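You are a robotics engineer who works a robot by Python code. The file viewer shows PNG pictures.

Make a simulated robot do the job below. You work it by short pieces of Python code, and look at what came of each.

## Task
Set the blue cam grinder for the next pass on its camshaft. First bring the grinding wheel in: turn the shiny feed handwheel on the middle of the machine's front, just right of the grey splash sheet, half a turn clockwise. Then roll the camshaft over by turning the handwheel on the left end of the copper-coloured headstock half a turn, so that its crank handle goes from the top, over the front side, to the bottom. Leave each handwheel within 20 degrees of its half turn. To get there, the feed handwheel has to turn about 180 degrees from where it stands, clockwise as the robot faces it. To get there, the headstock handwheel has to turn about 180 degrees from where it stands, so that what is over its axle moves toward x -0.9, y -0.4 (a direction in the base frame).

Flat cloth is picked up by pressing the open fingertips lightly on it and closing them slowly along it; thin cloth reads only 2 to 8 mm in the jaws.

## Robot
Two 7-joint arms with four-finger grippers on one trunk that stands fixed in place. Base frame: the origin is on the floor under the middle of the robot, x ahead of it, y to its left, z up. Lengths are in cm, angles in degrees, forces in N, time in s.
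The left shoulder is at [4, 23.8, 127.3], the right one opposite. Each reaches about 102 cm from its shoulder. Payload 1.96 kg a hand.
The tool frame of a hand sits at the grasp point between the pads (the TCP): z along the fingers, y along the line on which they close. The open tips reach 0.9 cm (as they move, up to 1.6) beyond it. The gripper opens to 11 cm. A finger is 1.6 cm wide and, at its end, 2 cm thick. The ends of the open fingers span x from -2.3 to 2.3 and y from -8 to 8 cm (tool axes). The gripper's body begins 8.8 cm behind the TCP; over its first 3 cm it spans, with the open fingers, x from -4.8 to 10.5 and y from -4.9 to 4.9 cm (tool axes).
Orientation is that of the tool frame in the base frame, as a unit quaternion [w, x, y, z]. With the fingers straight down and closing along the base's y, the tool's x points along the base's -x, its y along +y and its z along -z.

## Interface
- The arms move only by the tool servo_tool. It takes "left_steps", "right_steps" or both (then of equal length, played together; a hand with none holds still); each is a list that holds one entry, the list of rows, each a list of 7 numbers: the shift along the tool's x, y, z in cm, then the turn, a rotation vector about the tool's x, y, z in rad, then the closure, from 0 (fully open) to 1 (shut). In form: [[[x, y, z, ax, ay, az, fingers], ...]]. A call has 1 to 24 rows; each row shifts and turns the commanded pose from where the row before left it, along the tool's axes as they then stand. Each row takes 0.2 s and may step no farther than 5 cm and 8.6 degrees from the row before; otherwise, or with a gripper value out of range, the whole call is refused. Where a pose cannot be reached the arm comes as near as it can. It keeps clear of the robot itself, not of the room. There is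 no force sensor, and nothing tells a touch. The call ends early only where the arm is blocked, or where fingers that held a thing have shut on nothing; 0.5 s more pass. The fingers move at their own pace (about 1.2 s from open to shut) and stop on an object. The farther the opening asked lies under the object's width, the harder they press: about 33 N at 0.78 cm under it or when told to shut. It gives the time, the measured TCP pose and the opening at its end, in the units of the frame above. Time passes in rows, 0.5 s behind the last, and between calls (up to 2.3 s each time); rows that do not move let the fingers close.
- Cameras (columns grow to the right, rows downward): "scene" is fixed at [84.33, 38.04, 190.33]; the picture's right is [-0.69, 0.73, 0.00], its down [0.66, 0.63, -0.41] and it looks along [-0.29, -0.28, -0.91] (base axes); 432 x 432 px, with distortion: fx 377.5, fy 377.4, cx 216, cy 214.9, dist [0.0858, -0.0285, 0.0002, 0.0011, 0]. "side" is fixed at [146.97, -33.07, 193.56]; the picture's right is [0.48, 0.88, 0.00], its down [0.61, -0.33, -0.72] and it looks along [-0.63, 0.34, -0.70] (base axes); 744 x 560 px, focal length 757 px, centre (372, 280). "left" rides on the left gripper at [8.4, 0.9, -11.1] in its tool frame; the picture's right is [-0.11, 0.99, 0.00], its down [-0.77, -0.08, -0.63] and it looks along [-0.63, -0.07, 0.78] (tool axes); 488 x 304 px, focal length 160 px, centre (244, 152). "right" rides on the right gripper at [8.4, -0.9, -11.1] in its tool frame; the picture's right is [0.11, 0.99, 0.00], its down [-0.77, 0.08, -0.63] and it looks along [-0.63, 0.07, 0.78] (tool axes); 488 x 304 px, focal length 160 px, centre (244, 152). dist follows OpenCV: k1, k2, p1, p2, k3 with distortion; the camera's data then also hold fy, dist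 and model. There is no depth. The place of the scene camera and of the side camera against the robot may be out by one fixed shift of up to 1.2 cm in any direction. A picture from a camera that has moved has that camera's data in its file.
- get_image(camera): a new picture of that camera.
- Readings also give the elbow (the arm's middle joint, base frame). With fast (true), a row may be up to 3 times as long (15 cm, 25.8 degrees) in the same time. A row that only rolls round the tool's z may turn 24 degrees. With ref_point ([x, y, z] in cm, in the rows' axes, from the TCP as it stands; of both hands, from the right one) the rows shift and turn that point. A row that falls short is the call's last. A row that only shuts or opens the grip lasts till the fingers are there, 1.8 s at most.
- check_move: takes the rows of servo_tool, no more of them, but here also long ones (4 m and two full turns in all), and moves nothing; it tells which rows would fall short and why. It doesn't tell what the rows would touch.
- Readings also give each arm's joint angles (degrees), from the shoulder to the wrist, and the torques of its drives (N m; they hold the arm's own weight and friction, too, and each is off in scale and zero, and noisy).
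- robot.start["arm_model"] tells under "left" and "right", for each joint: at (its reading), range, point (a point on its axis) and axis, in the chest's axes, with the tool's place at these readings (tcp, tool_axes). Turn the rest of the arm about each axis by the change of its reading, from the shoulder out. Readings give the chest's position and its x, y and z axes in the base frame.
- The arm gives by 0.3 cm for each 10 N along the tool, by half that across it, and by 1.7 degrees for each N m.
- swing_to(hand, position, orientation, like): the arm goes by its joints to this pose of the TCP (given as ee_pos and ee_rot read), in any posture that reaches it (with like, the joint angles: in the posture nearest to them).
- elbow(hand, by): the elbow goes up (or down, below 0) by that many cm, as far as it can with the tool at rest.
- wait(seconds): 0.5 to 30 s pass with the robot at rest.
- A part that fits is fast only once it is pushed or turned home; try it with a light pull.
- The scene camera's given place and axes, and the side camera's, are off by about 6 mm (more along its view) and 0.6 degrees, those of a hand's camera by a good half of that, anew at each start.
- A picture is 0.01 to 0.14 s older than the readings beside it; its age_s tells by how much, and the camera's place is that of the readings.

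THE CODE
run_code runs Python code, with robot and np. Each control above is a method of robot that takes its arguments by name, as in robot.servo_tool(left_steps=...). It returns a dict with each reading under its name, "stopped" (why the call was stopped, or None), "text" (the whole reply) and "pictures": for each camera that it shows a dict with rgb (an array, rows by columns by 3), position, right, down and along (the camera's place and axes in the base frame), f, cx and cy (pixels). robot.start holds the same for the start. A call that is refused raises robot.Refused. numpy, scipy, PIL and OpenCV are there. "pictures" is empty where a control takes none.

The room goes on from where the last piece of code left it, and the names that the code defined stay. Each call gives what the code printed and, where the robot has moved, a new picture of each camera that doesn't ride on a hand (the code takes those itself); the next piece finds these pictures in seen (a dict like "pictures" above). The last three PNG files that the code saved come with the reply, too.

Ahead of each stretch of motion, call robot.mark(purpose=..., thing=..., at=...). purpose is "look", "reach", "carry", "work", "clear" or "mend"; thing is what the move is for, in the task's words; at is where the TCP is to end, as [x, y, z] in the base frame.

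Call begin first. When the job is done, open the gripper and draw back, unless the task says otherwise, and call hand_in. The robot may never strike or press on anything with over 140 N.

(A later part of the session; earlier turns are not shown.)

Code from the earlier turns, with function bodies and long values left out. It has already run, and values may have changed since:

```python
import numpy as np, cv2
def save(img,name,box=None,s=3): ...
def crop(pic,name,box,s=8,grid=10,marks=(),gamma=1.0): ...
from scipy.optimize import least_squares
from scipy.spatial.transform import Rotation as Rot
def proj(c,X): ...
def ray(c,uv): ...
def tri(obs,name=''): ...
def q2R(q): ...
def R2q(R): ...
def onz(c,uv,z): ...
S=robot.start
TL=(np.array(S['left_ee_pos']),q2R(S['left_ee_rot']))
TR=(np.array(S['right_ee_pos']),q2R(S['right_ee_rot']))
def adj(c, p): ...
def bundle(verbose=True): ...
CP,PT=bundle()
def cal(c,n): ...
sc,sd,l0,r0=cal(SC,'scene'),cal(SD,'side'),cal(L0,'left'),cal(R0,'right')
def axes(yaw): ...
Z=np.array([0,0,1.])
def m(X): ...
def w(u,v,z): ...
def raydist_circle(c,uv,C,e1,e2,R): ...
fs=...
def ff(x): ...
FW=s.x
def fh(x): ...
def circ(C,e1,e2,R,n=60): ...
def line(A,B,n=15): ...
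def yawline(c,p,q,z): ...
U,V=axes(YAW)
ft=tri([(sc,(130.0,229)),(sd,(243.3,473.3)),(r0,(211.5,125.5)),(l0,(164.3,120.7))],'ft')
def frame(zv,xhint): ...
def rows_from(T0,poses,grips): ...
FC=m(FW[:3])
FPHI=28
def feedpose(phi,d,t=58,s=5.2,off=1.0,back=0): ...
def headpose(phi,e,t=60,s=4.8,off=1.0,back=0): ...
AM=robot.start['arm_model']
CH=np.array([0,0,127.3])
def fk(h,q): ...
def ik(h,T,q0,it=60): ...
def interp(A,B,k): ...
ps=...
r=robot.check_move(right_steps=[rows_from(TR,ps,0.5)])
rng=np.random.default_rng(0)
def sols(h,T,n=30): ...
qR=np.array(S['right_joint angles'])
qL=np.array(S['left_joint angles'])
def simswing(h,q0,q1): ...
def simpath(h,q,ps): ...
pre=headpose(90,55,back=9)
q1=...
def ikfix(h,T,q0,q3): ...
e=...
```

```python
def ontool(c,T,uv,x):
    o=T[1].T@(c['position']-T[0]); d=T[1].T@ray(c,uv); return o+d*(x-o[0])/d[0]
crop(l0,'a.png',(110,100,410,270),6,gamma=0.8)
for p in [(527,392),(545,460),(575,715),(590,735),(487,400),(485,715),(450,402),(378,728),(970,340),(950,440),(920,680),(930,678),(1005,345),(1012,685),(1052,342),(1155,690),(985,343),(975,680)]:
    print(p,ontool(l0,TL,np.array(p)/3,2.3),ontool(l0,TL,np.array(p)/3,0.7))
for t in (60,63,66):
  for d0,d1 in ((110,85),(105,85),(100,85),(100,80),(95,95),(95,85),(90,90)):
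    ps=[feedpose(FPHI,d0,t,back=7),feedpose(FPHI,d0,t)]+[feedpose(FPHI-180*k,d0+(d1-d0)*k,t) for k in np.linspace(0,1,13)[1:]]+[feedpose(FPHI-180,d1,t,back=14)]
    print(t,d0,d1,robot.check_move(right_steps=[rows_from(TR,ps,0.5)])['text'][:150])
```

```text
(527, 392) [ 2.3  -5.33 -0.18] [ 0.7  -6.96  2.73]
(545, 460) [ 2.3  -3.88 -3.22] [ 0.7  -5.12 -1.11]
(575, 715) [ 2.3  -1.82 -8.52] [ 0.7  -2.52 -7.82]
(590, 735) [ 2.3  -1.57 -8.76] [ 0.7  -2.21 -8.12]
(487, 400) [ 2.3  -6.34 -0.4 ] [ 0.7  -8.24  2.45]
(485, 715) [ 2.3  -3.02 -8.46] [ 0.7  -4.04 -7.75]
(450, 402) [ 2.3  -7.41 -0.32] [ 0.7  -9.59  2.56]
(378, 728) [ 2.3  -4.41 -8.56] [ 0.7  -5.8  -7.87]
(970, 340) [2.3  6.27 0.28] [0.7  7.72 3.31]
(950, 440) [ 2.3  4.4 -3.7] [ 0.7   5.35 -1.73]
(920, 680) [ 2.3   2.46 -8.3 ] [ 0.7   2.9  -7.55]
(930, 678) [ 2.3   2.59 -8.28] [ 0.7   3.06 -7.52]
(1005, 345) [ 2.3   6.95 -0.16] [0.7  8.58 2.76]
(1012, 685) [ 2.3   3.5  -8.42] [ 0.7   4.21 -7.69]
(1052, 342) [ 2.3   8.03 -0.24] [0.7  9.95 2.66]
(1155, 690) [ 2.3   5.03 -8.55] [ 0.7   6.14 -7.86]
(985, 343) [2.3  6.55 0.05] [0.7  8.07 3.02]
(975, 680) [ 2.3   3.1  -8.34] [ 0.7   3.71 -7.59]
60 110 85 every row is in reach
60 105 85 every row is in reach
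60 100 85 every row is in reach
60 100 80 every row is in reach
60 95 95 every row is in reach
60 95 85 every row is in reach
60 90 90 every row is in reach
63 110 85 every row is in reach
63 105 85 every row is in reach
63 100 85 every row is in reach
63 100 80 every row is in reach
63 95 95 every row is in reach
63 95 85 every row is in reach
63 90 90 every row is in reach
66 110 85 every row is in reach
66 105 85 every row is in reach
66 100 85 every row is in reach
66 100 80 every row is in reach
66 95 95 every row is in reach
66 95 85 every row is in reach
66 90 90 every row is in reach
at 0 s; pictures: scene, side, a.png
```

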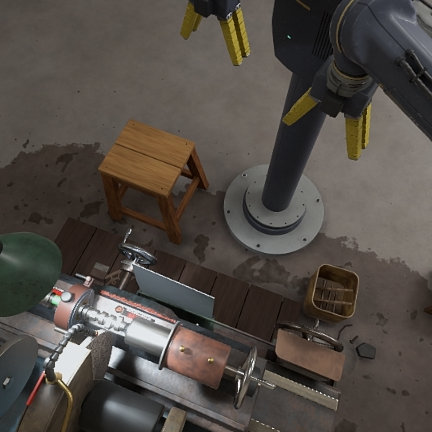

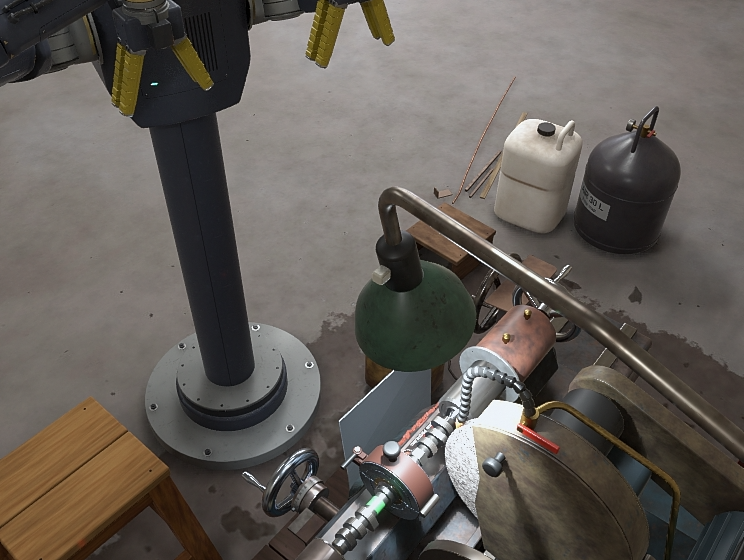

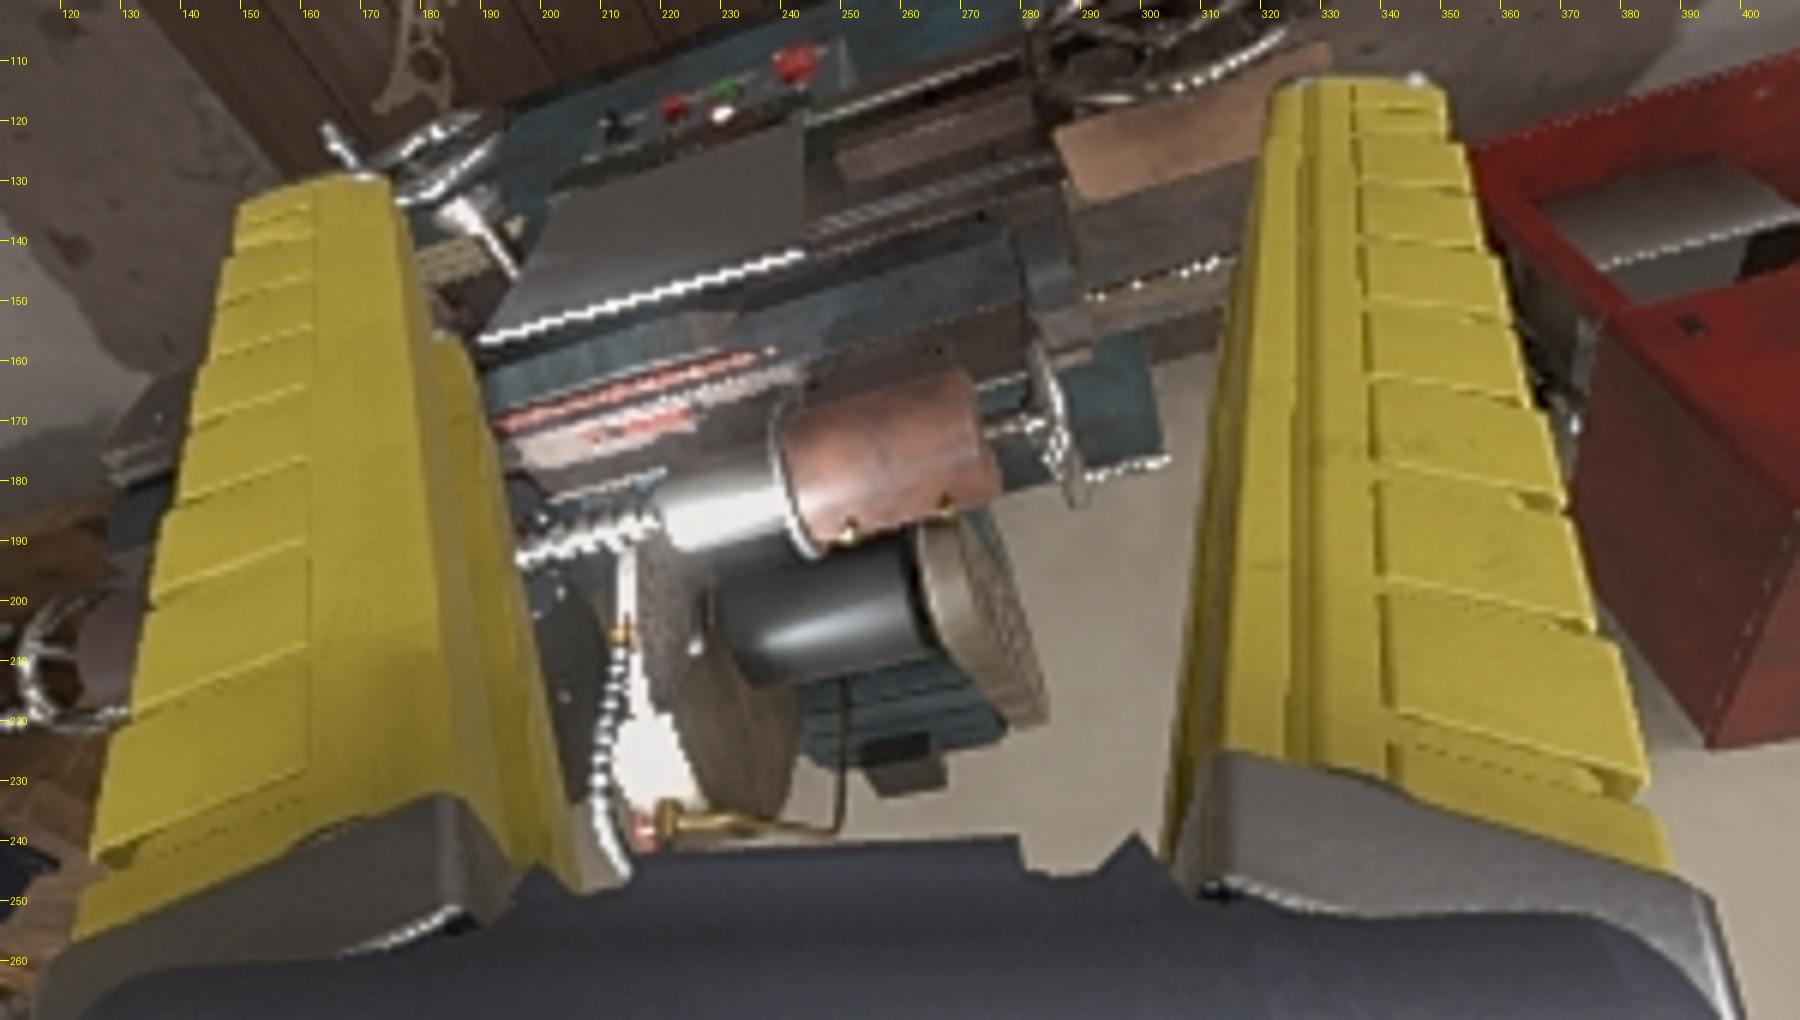

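```python
def ease(n): return (1-np.cos(np.pi*np.arange(1,n+1)/n))/2
def meas(r,h): return np.array(r[h+'_ee_pos']),q2R(r[h+'_ee_rot'])
def report(r,h,T):
    Tm=meas(r,h); print('stopped',r['stopped'],'t',r['time_s'],'uvz',m(Tm[0]),'err',m(Tm[0]-T[0]),'rot err',np.degrees(Rot.from_matrix(T[1].T@Tm[1]).as_rotvec()),'gap',r[h+'_finger_gap'],'\n q',r[h+'_joint angles'],'tau',r[h+'_joint torques'],'elbow',r[h+'_elbow'])
FP=dict(t=66,s=4.8,off=0.5)
pre=feedpose(FPHI,105,back=7,**FP)
ks=ease(21)
rows=rows_from(TR,[interp(TR,pre,k) for k in ks],0.62*ks)
print(max(np.linalg.norm(r[:3]) for r in rows))
chk=robot.check_move(right_steps=[rows])['text']; print(chk)
if 'every row' in chk:
    robot.mark(purpose='reach',thing='crank handle of the feed handwheel',at=[float(v) for v in feedpose(FPHI,105,**FP)[0]])
    r=robot.servo_tool(right_steps=[rows]); CR=pre; report(r,'right',pre); print(r['pictures'].keys())
    R1=robot.get_image(camera='right')['pictures']['right']; r1=cal(R1,'right')
    crop(r1,'a.png',(0,0,488,304),3,20,gamma=0.8)
    crop(r1,'b.png',(190,50,350,200),8,gamma=0.8,marks=[(proj(r1,circ(FW[:3],V,Z,FW[3])),'red'),(proj(r1,FW[:3]),'lime'),(proj(r1,line(ft,ft+6.7*U)),'cyan')])
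```

```text
4.782142727573514
every row is in reach
stopped None t 4.6 uvz [ 57.54 -41.51  74.39] err [0.17 0.05 0.15] rot err [ 0.02  0.16 -0.26] gap 4.42 
 q [71.9, 23.9, -112.8, 80.8, -154.2, 63.1, -140.2] tau [26.3, 2.22, 9.56, -0.25, -0.71, -0.12, 0.13] elbow [42.89, -39.01, 112.71]
dict_keys([])
at 5 s; pictures: scene, side, a.png, b.png
```

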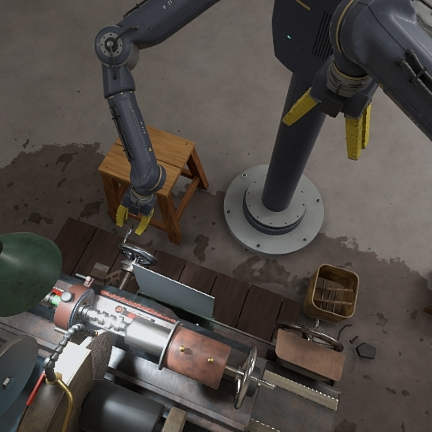

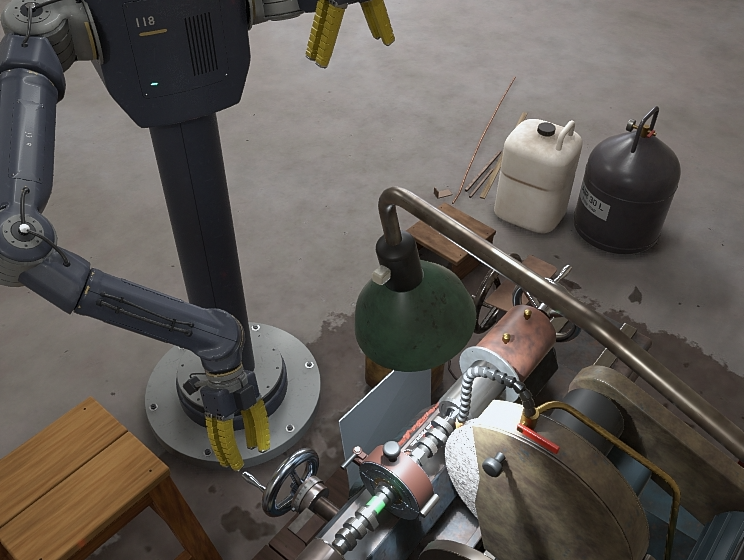

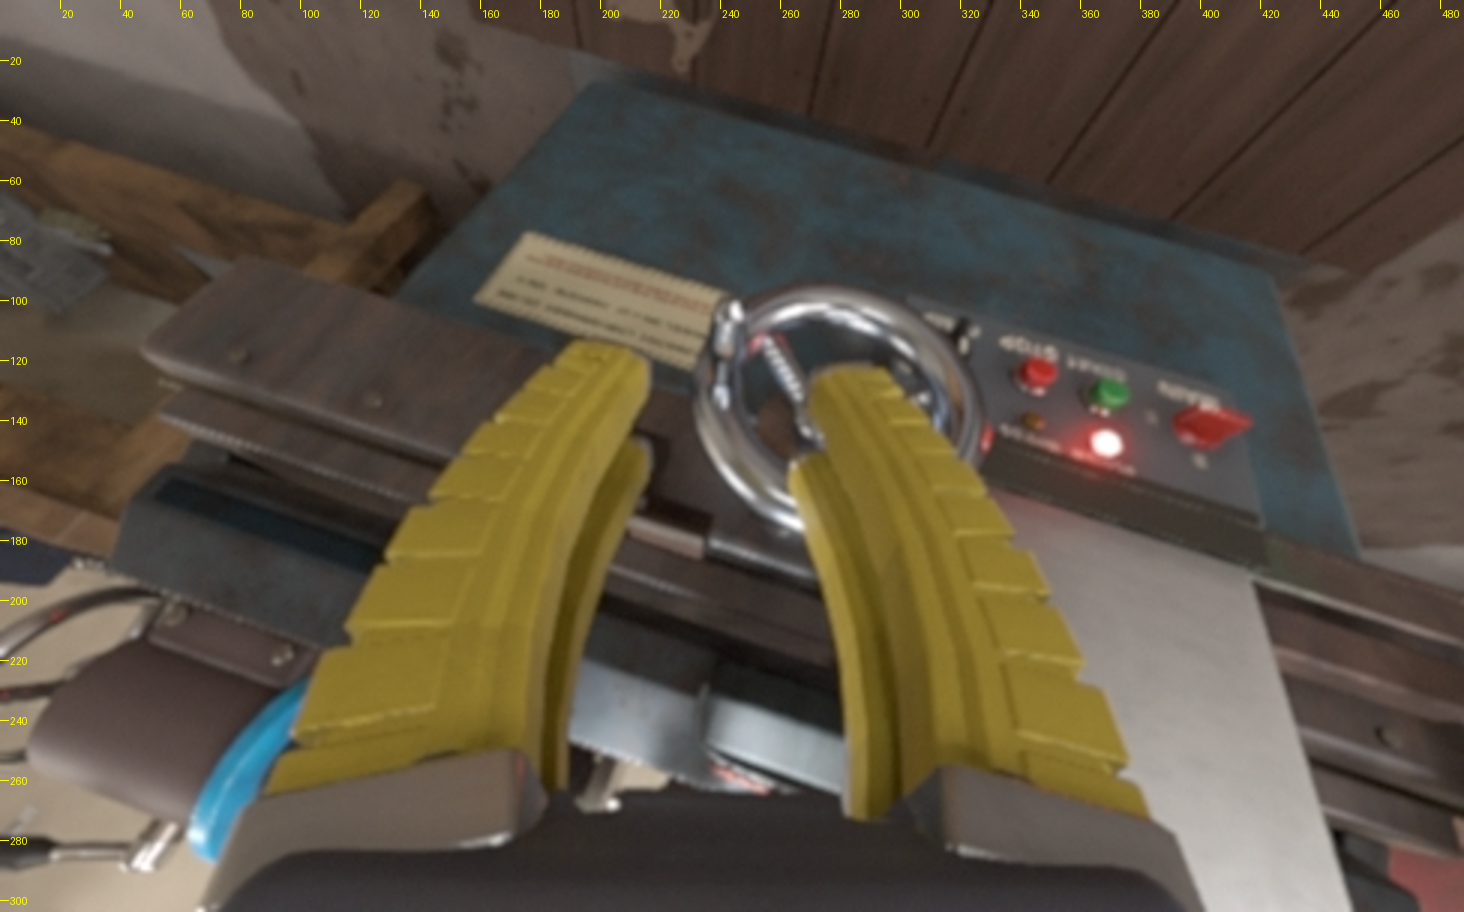

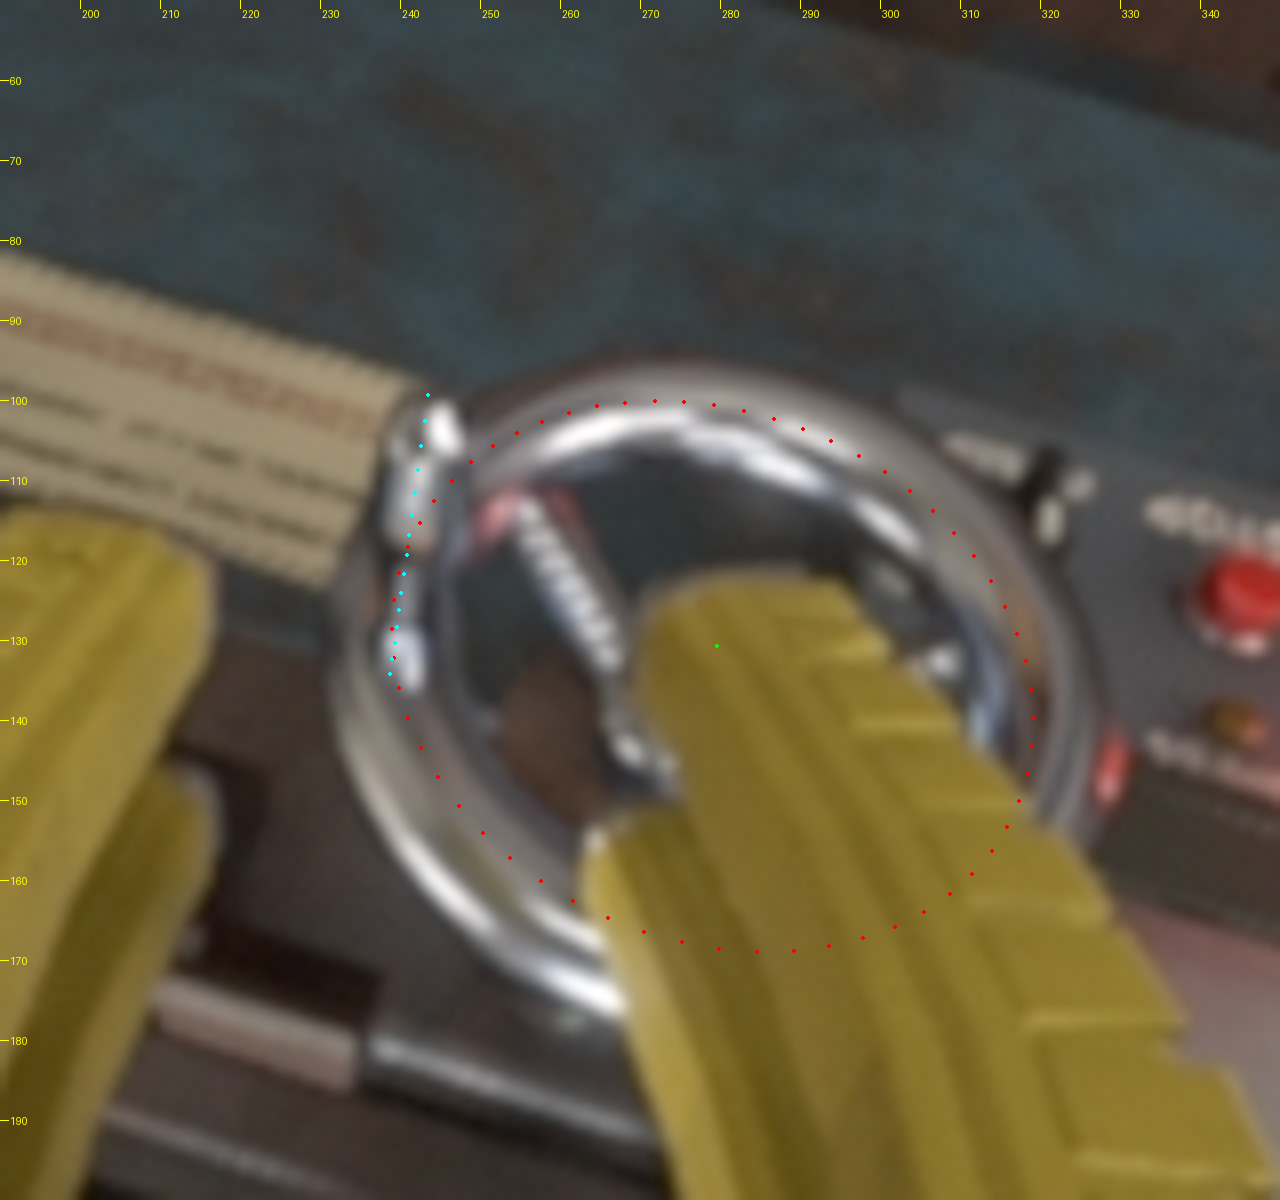

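```python
T1=meas(r,'right'); sd1=cal(seen['side'],'side'); sc1=cal(seen['scene'],'scene')
gr=[]
for y in range(-5,6):
    for z in range(-8,3): gr.append(T1[0]+T1[1]@np.array([2.2,y,z]))
crop(r1,'a.png',(130,95,350,280),7,gamma=0.8,marks=[(proj(r1,np.array(gr)),'red'),(proj(r1,T1[0]+T1[1]@np.array([2.2,0,0])),'lime')])
gr=[T1[0]+T1[1]@np.array([-2.2,y,z]) for y in range(-5,6) for z in range(-8,3)]
crop(sd1,'b.png',(190,385,330,525),9,gamma=0.7,marks=[(proj(sd1,np.array(gr)),'red'),(proj(sd1,T1[0]+T1[1]@np.array([-2.2,0,0])),'lime')])
fs2=fs[:14]+fs[20:]+[(r1,(190+x/8,50+y/8)) for x,y in [(327,660),(345,770),(400,870),(490,960),(600,1015),(520,392),(660,358),(800,378),(930,442),(1040,550),(1098,680),(1092,820)]]
def ff(x): return [raydist_circle(c,uv,x[:3],V,Z,x[3])-x[4] for c,uv in fs2]+[(x[4]-1.12)*2]
s=least_squares(ff,FW[:5],diff_step=1e-4); print('feed',s.x.round(2),m(s.x[:3]).round(2),np.round(s.fun,2)); FW2=s.x
def onu(c,uv,u): d=ray(c,uv); return c['position']+d*(u-c['position']@U)/(d@U)
print(m(tri([(sc,(129.8,230)),(sd,(244.5,474)),(r1,(243,103.5))],'tip')))
print(m(tri([(sc,(123.7,243.5)),(sd,(264.5,490)),(r1,(240.3,131))],'base')))
print('old',FC)
```

```text
feed [74.44 -9.31 65.89  6.1   1.14] [ 64.88 -37.65  65.89] [-0.06 -0.16 -0.04  0.11 -0.14 -0.1  -0.04 -0.03  0.04  0.04  0.06  0.07
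  0.16  0.23 -0.07 -0.01  0.07  0.08  0.1   0.09  0.01 -0.17 -0.14 -0.19
 -0.03 -0.08  0.01  0.06  0.13  0.09 -0.26 -0.06  0.01  0.04  0.08  0.1
  0.07  0.04]
tip [ 70.54 -16.85  68.73] [[0.1, -0.2], [0.2, 0.3], [0.0, 0.2]]
[ 58.35 -43.08  68.73]
base [ 75.25 -14.73  68.62] [[-0.2, -0.2], [0.7, -0.2], [0.1, -0.4]]
[ 63.51 -42.96  68.62]
old [ 64.82 -37.63  65.59]
at 5 s; pictures: a.png, b.png
```

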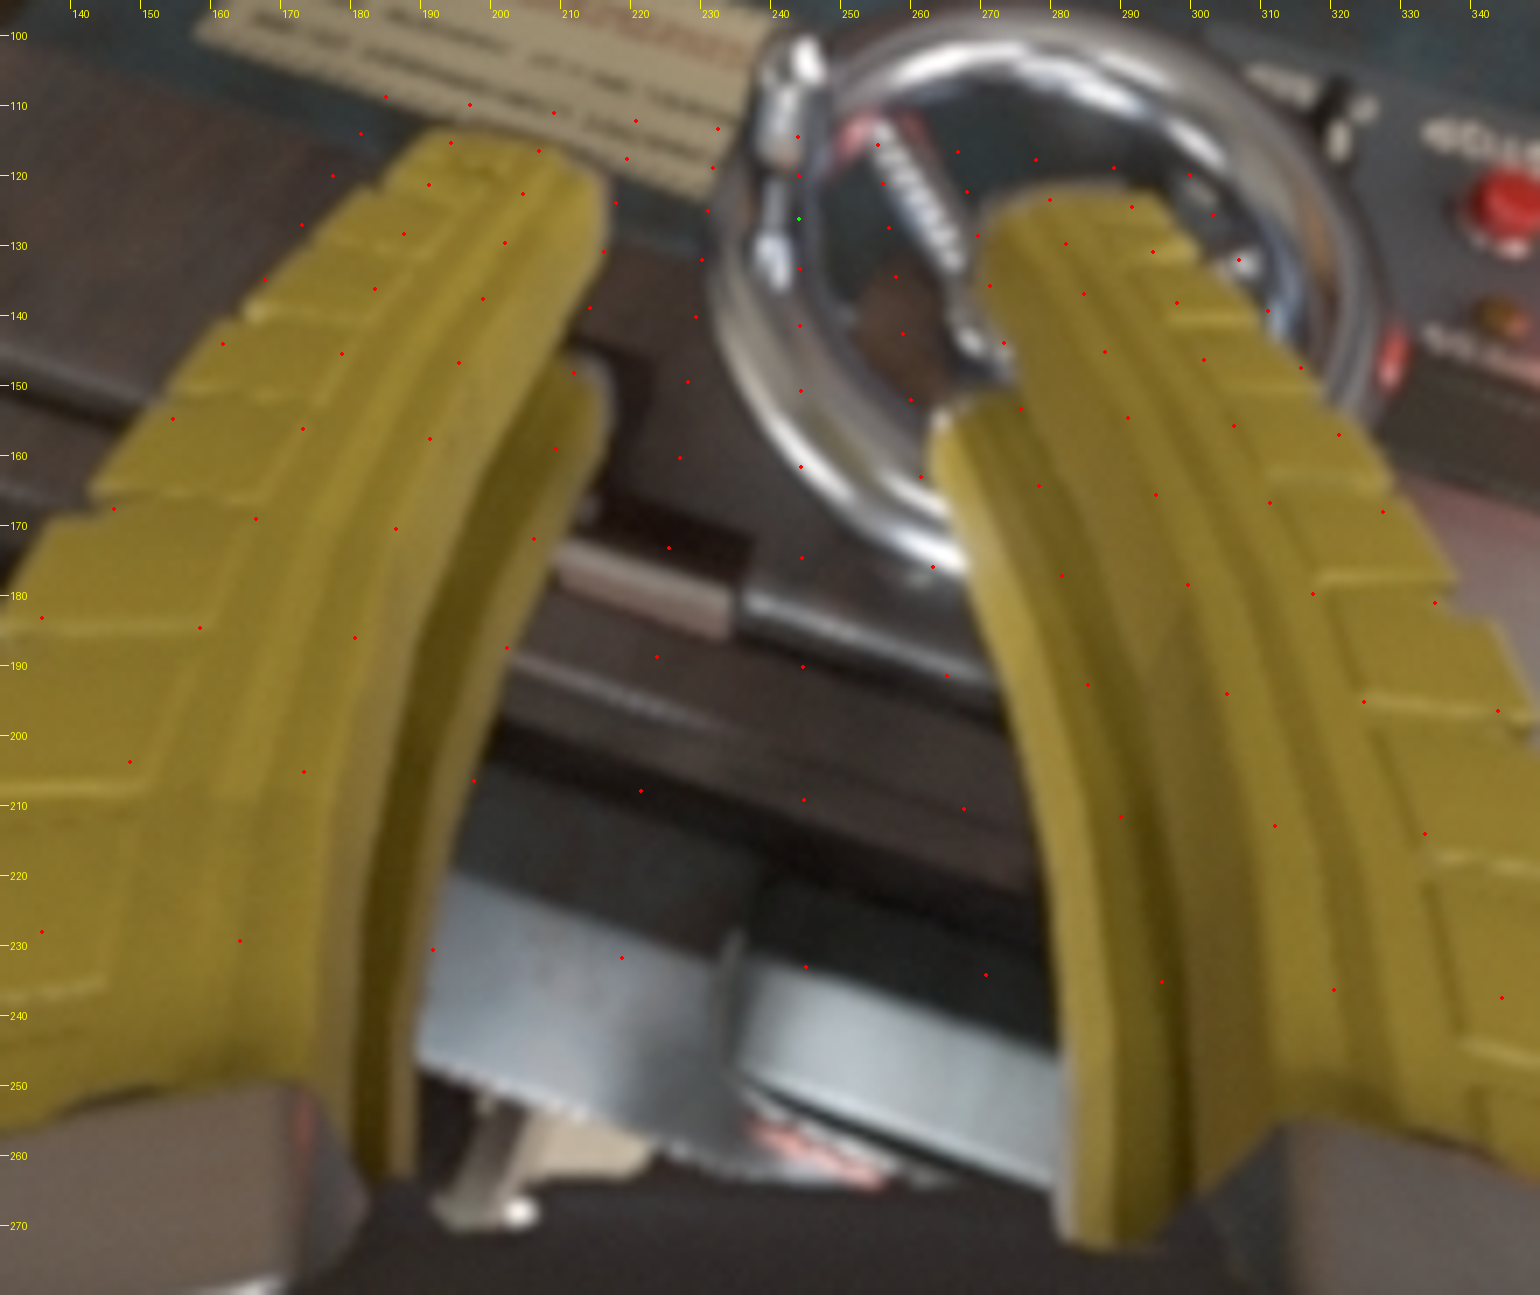

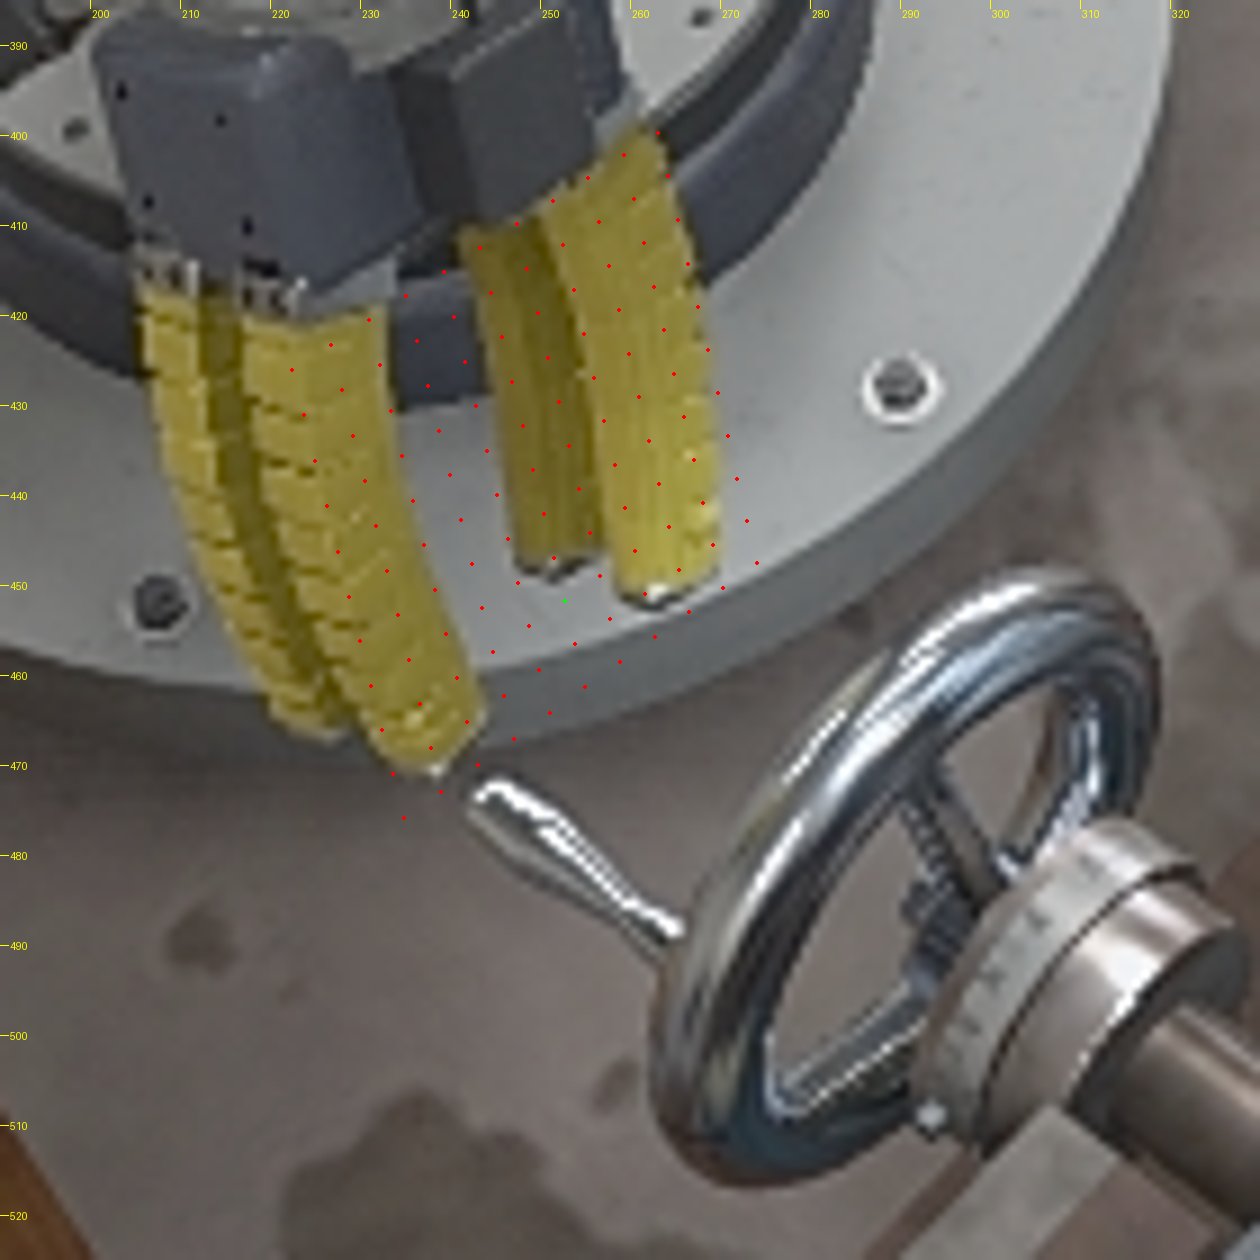

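```python
FC=np.array([64.88,-37.65,65.85]); FR=6.1; FPHI=27.7
FP=dict(t=66,s=4.85,off=0.7)
g=feedpose(FPHI,105,**FP)
ks=ease(6)
rows=rows_from(CR,[interp(CR,g,k) for k in ks]+[g],list(0.62+0.08*ks)+[1.0])
def smooth(x): x=np.clip(x,0,1); return x*x*(3-2*x)
def trap(n,a=4):
    v=np.minimum(1,np.minimum(np.arange(n)+.5,n-np.arange(n)-.5)/a); return np.cumsum(v)/v.sum()
def feedturn(ks): return [feedpose(FPHI-181*k,105-22*smooth((k-0.3)/0.7),**FP) for k in ks]
chk=robot.check_move(right_steps=[rows+rows_from(g,feedturn(np.linspace(0,1,17)[1:]),1.0)])['text']; print(chk)
if 'every row' in chk:
    robot.mark(purpose='reach',thing='crank handle of the feed handwheel',at=[float(v) for v in g[0]])
    r=robot.servo_tool(right_steps=[rows]); CR=g; report(r,'right',g)
    r2=cal(robot.get_image(camera='right')['pictures']['right'],'right'); sd2=cal(robot.get_image(camera='side')['pictures']['side'],'side')
    crop(r2,'a.png',(170,80,370,250),7,gamma=0.8,marks=[(proj(r2,circ(w(*FC),V,Z,6.1)),'red')])
    crop(sd2,'b.png',(200,400,340,540),9,gamma=0.7)
```

```text
every row is in reach
stopped None t 7.3 uvz [ 60.47 -43.21  67.89] err [ 0.16  0.   -0.18] rot err [ 0.17  0.09 -0.17] gap 0.03 
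 q [66.2, 18.0, -112.7, 63.3, -148.7, 52.4, -143.5] tau [26.79, 2.16, 8.37, -0.27, -0.33, 0.11, 0.19] elbow [42.77, -34.56, 108.91]
at 7 s; pictures: scene, side, a.png, b.png
```

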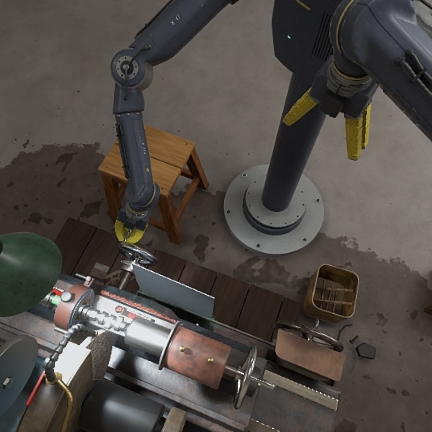

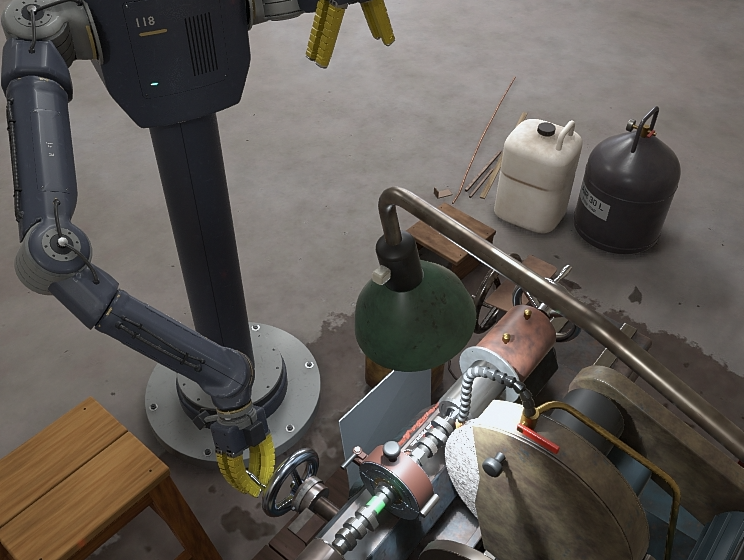

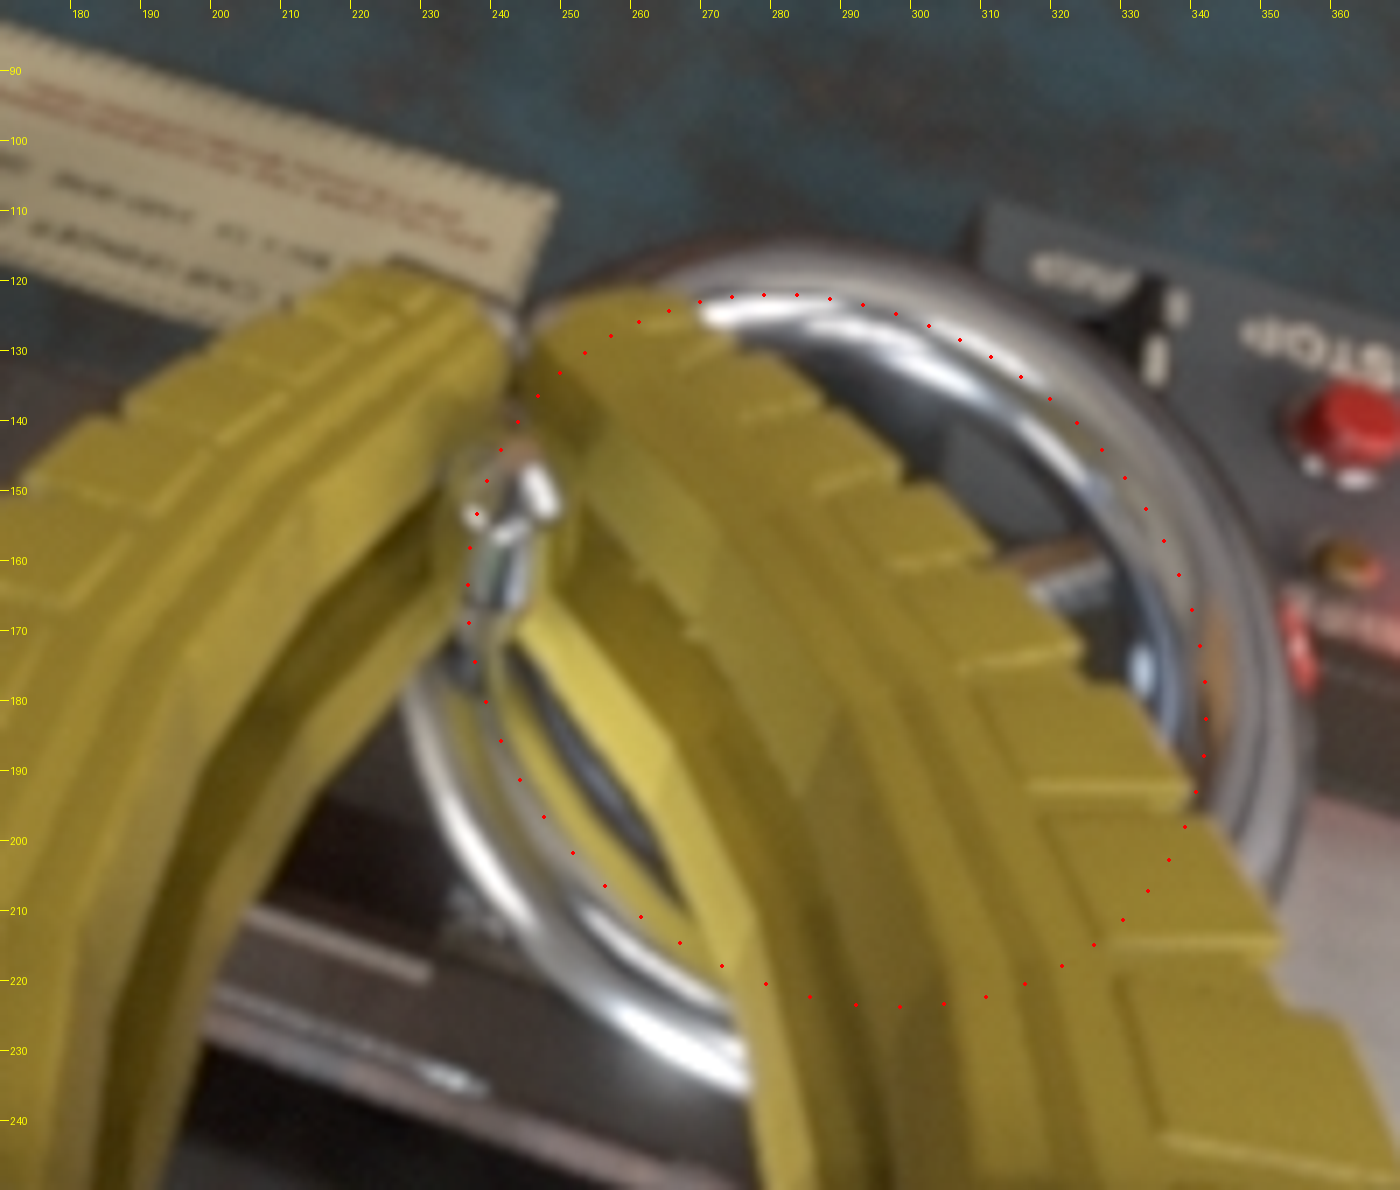

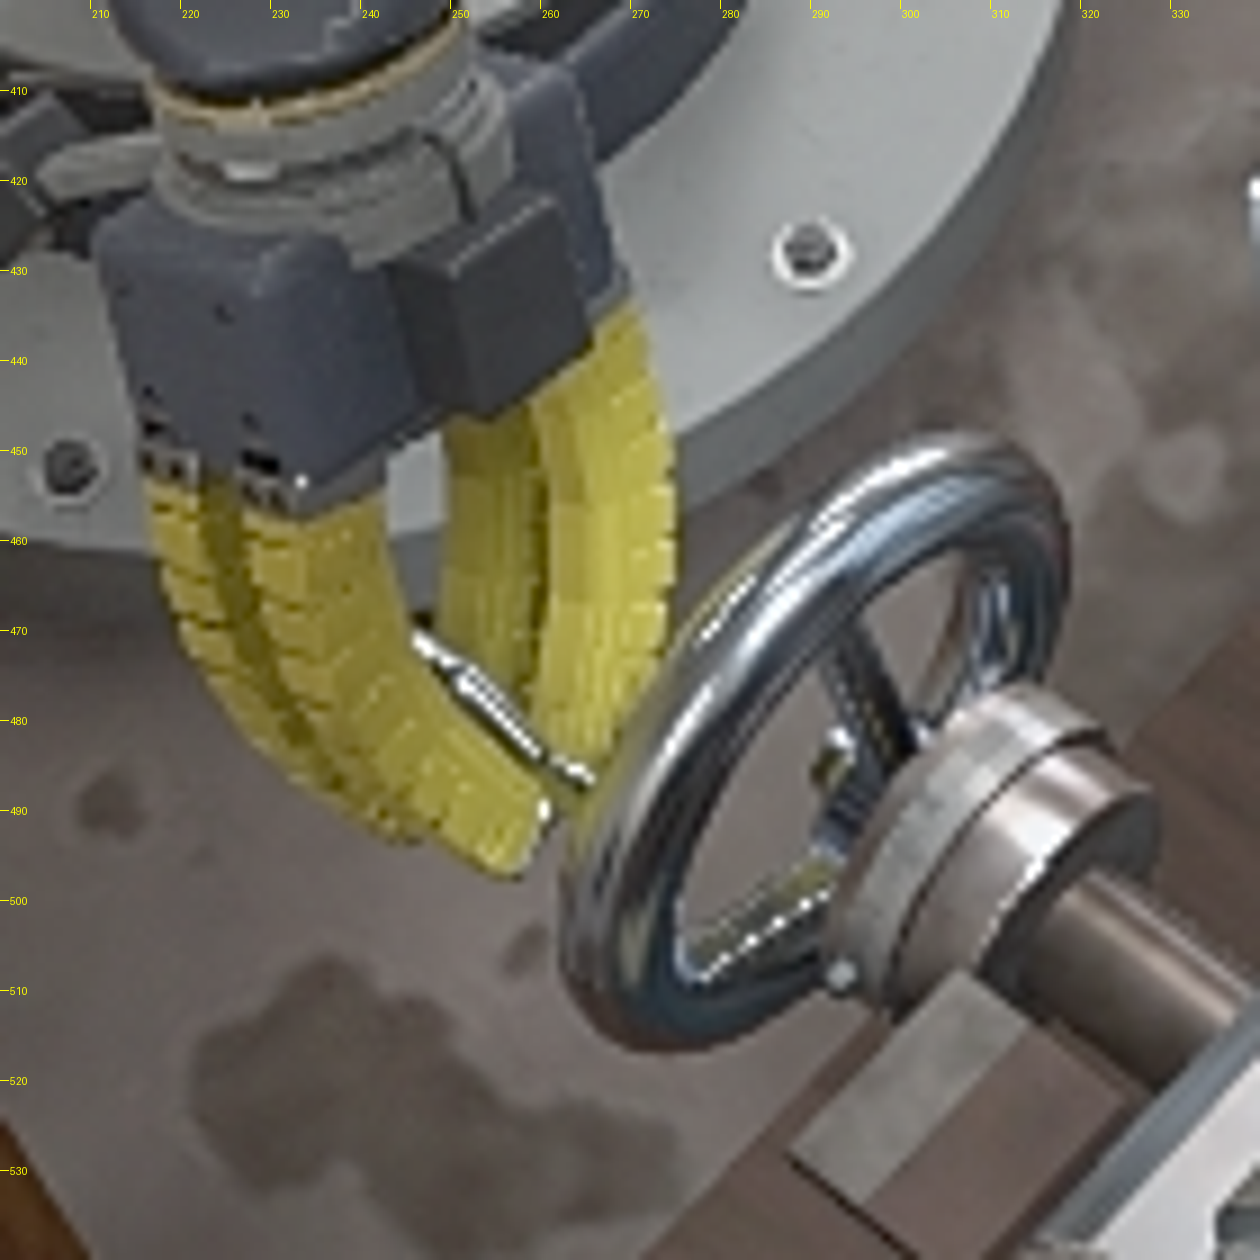

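```python
T2=meas(r,'right')
gr=[T2[0]+T2[1]@np.array([2.2,y,z]) for y in np.arange(-4,4.1,.5) for z in np.arange(-6,2.1,.5)]
gr1=[T2[0]+T2[1]@np.array([2.2,y,0]) for y in np.arange(-4,4.1,1)]
def hpt(phi,s): return w(*FC)+FR*(-V*np.cos(np.radians(phi))+Z*np.sin(np.radians(phi)))-s*U
crop(r2,'a.png',(190,100,300,190),13,gamma=0.8,marks=[(proj(r2,np.array(gr)),'red'),(proj(r2,np.array(gr1)),'lime'),(proj(r2,np.array([hpt(30,s) for s in range(7)])),'cyan')])
gr=[T2[0]+T2[1]@np.array([-2.2,y,z]) for y in range(-5,6) for z in range(-8,3)]
gr1=[T2[0]+T2[1]@np.array([-2.2,y,0]) for y in np.arange(-4,4.1,1)]
crop(sd2,'b.png',(220,450,300,520),16,gamma=0.7,marks=[(proj(sd2,np.array(gr)),'red'),(proj(sd2,np.array(gr1)),'lime'),(proj(sd2,np.array([hpt(30,s) for s in range(7)])),'cyan')])
ds=m(PT['dialscrew'])
for uv in ((293.4,508.9),(293.5,508.1)):
    p=m(onu(sd2,uv,ds[0]))-FC; print(p,np.degrees(np.arctan2(p[2],-p[1])))
p=m(onu(r2,(242,153),58.6))-FC; print(p,np.degrees(np.arctan2(p[2],-p[1])),np.hypot(p[1],p[2]))
for s in (1.1,2.3,4,5.5,6.8): print(s,T2[1].T@(hpt(30,s)-T2[0]))
print(r['text'])
```

```text
[ 4.17 -3.95  0.23] 3.3398461072386554
[ 4.17 -3.9   0.45] 6.640946663564753
[-6.28 -5.24  3.58] 34.35229540918967 6.350791103939917
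1.1 [-3.45  0.    0.38]
2.3 [-2.35  0.   -0.1 ]
4 [-0.8   0.01 -0.79]
5.5 [ 0.57  0.01 -1.4 ]
6.8 [ 1.76  0.01 -1.93]
time_s: 7.3
left_ee_pos: [38.55, 22.48, 130.17]
left_ee_rot: [0.0, -0.074, 0.997, -0.001]
left_finger_gap: 11.01
left_joint angles: [109.5, 46.6, -67.9, 124.9, -112.0, 142.2, -139.9]
left_joint torques: [23.31, -4.45, 9.07, -5.04, -0.14, 0.08, 0.05]
left_elbow: [34.51, 54.13, 139.38]
right_ee_pos: [72.55, -16.15, 67.89]
right_ee_rot: [0.227, -0.221, 0.945, -0.086]
right_finger_gap: 0.03
right_joint angles: [66.2, 18.0, -112.7, 63.3, -148.7, 52.4, -143.5]
right_joint torques: [26.79, 2.16, 8.37, -0.27, -0.33, 0.11, 0.19]
right_elbow: [42.77, -34.56, 108.91]
right joints allow a turn about the tool's z of: [330.0, -50.0]
chest position: [0.04, 0.09, 127.36]
chest axes: [[1.0, 0.0002, -0.0001], [-0.0002, 1.0, 0.0], [0.0001, 0.0, 1.0]]
at 7 s; pictures: a.png, b.png
```

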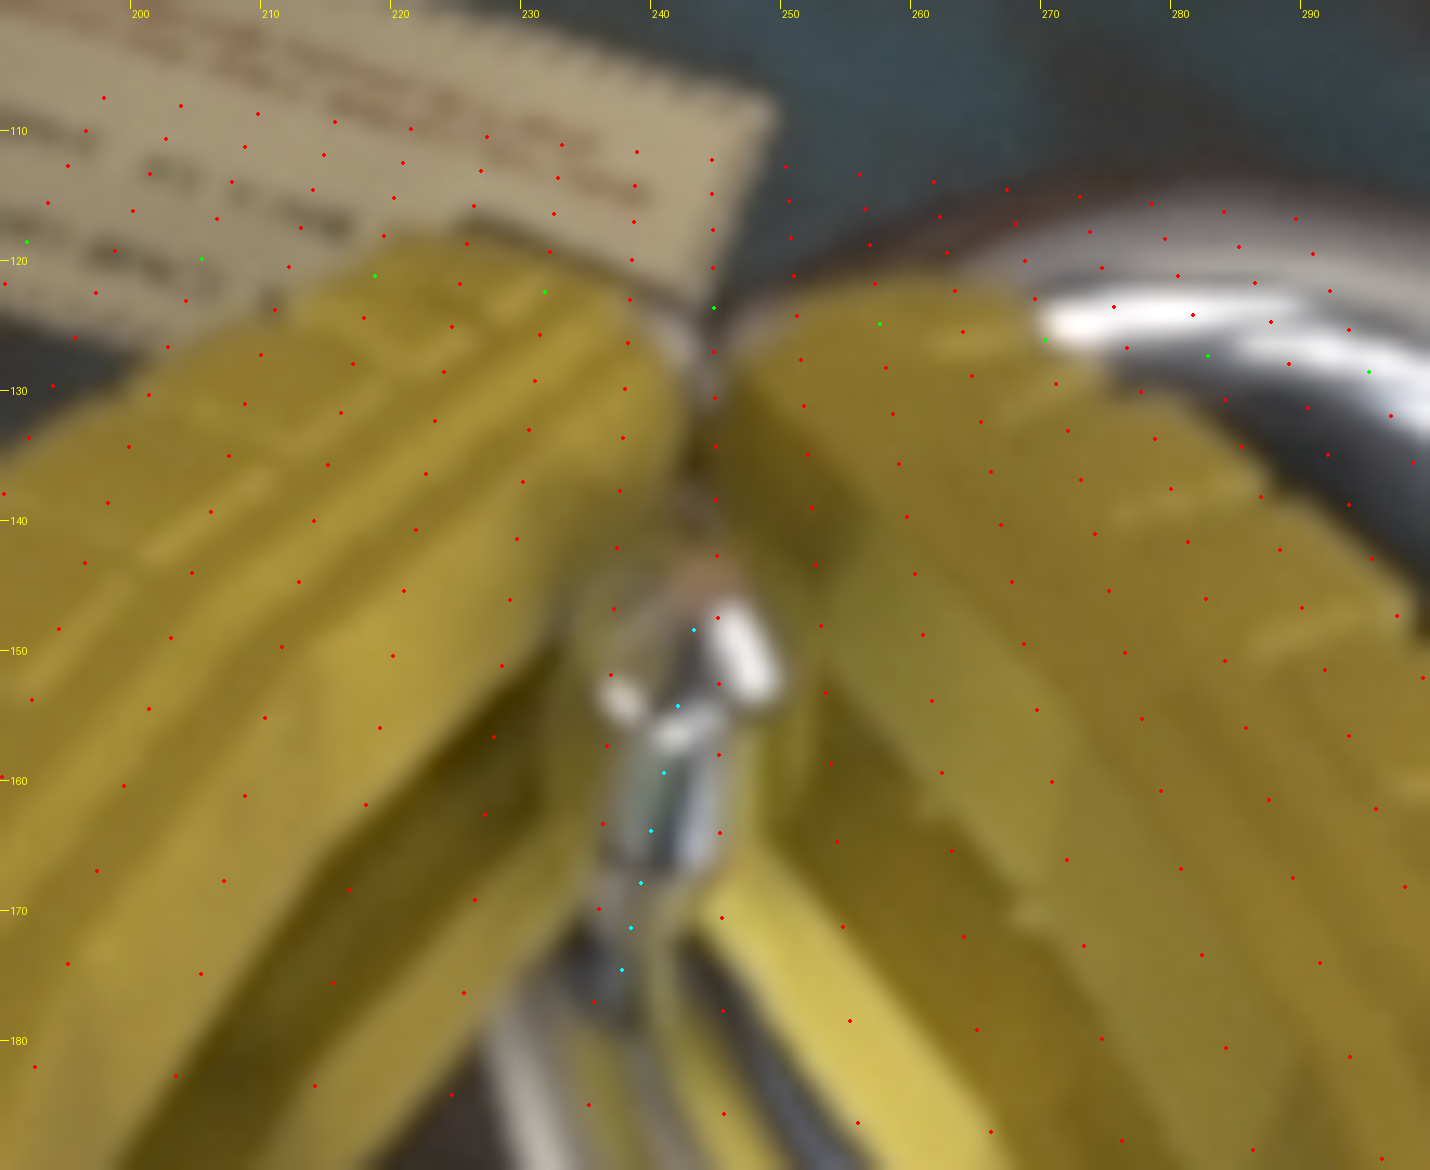

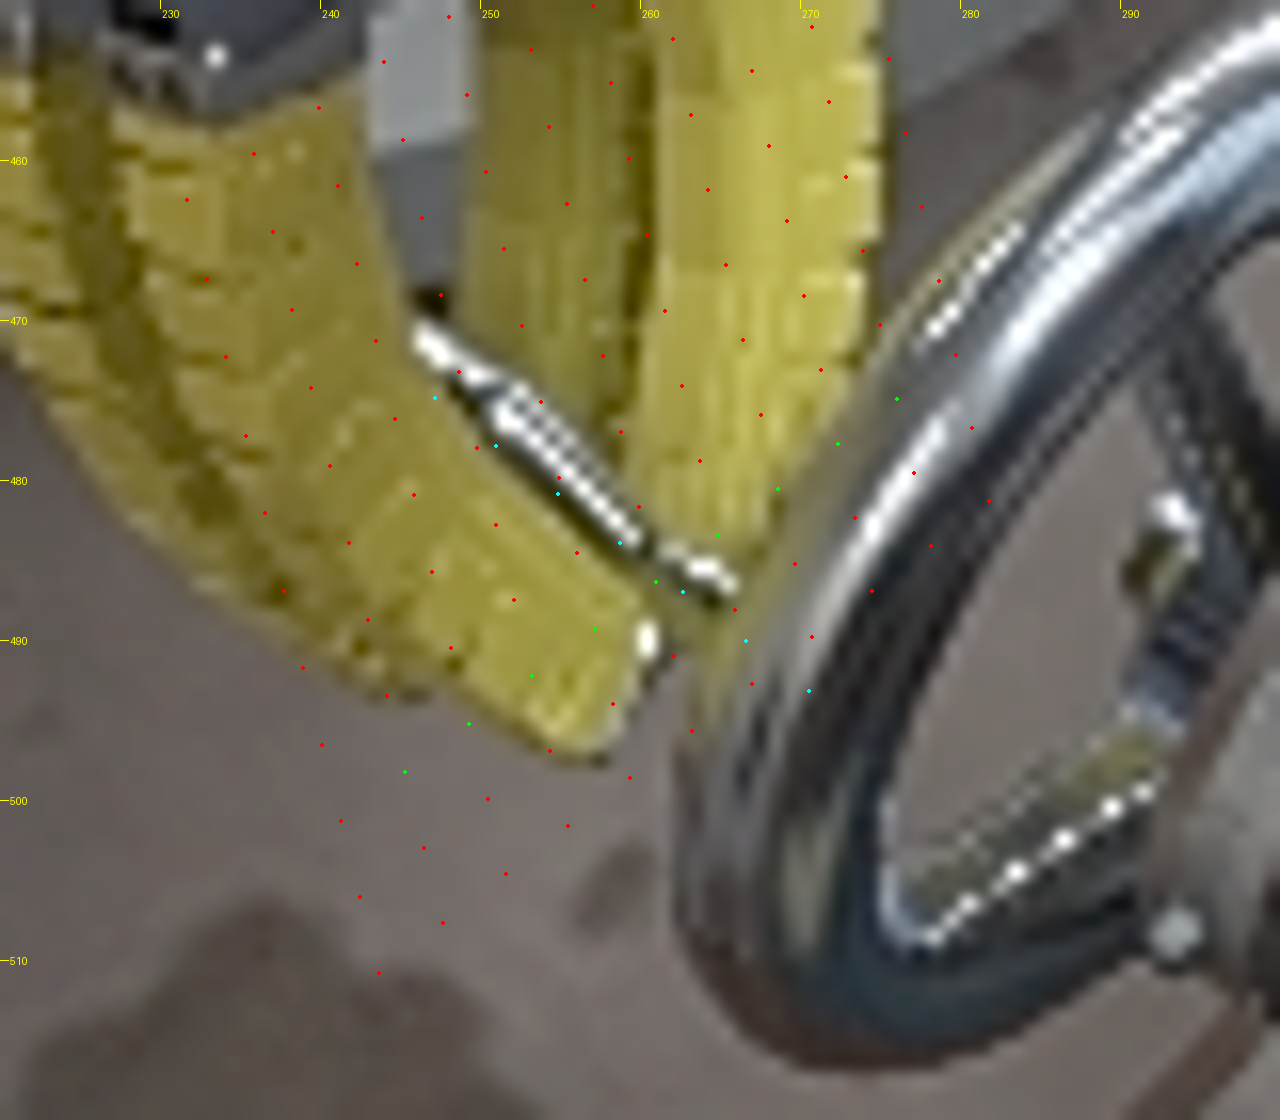

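```python
NP_=dict(t=66,s=4.85,off=-1.35)
g2=feedpose(32,105,back=0.55,**NP_)
ks=ease(4)
rows=rows_from(CR,[CR]+[interp(CR,g2,k) for k in ks]+[g2],[0.78]*5+[1.0])
chk=robot.check_move(right_steps=[rows+rows_from(g2,[feedpose(32-104*k,105-7*k,**NP_) for k in np.linspace(0,1,11)],1.0)])['text']; print(chk)
if 'every row' in chk:
    robot.mark(purpose='mend',thing='crank handle of the feed handwheel',at=[float(v) for v in g2[0]])
    r=robot.servo_tool(right_steps=[rows]); CR=g2; report(r,'right',g2)
def lookfeed(phi=None):
    global rc,sdc,scc
    rc=cal(robot.get_image(camera='right')['pictures']['right'],'right'); sdc=cal(robot.get_image(camera='side')['pictures']['side'],'side'); scc=cal(robot.get_image(camera='scene')['pictures']['scene'],'scene')
    mk=lambda c:[(proj(c,circ(w(*FC),V,Z,6.1,36)),'red')]+([(proj(c,np.array([hpt(phi,s) for s in range(8)])),'cyan')] if phi is not None else [])
    crop(rc,'a.png',(130,60,370,250),6,gamma=0.8,marks=mk(rc))
    crop(sdc,'b.png',(200,400,340,540),8,gamma=0.7,marks=mk(sdc))
    crop(scc,'c.png',(100,200,180,280),10,gamma=0.7,marks=mk(scc))
lookfeed(32)
```

```text
every row is in reach
stopped None t 10.0 uvz [ 59.39 -42.48  70.84] err [ 0.13 -0.11  0.08] rot err [ 0.17  0.09 -0.17] gap 0.02 
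 q [69.4, 20.5, -113.7, 71.4, -150.9, 56.8, -141.1] tau [25.79, 1.0, 8.94, -0.37, -0.63, -0.09, 0.16] elbow [43.35, -36.38, 111.31]
at 10 s; pictures: scene, side, a.png, b.png, c.png
```

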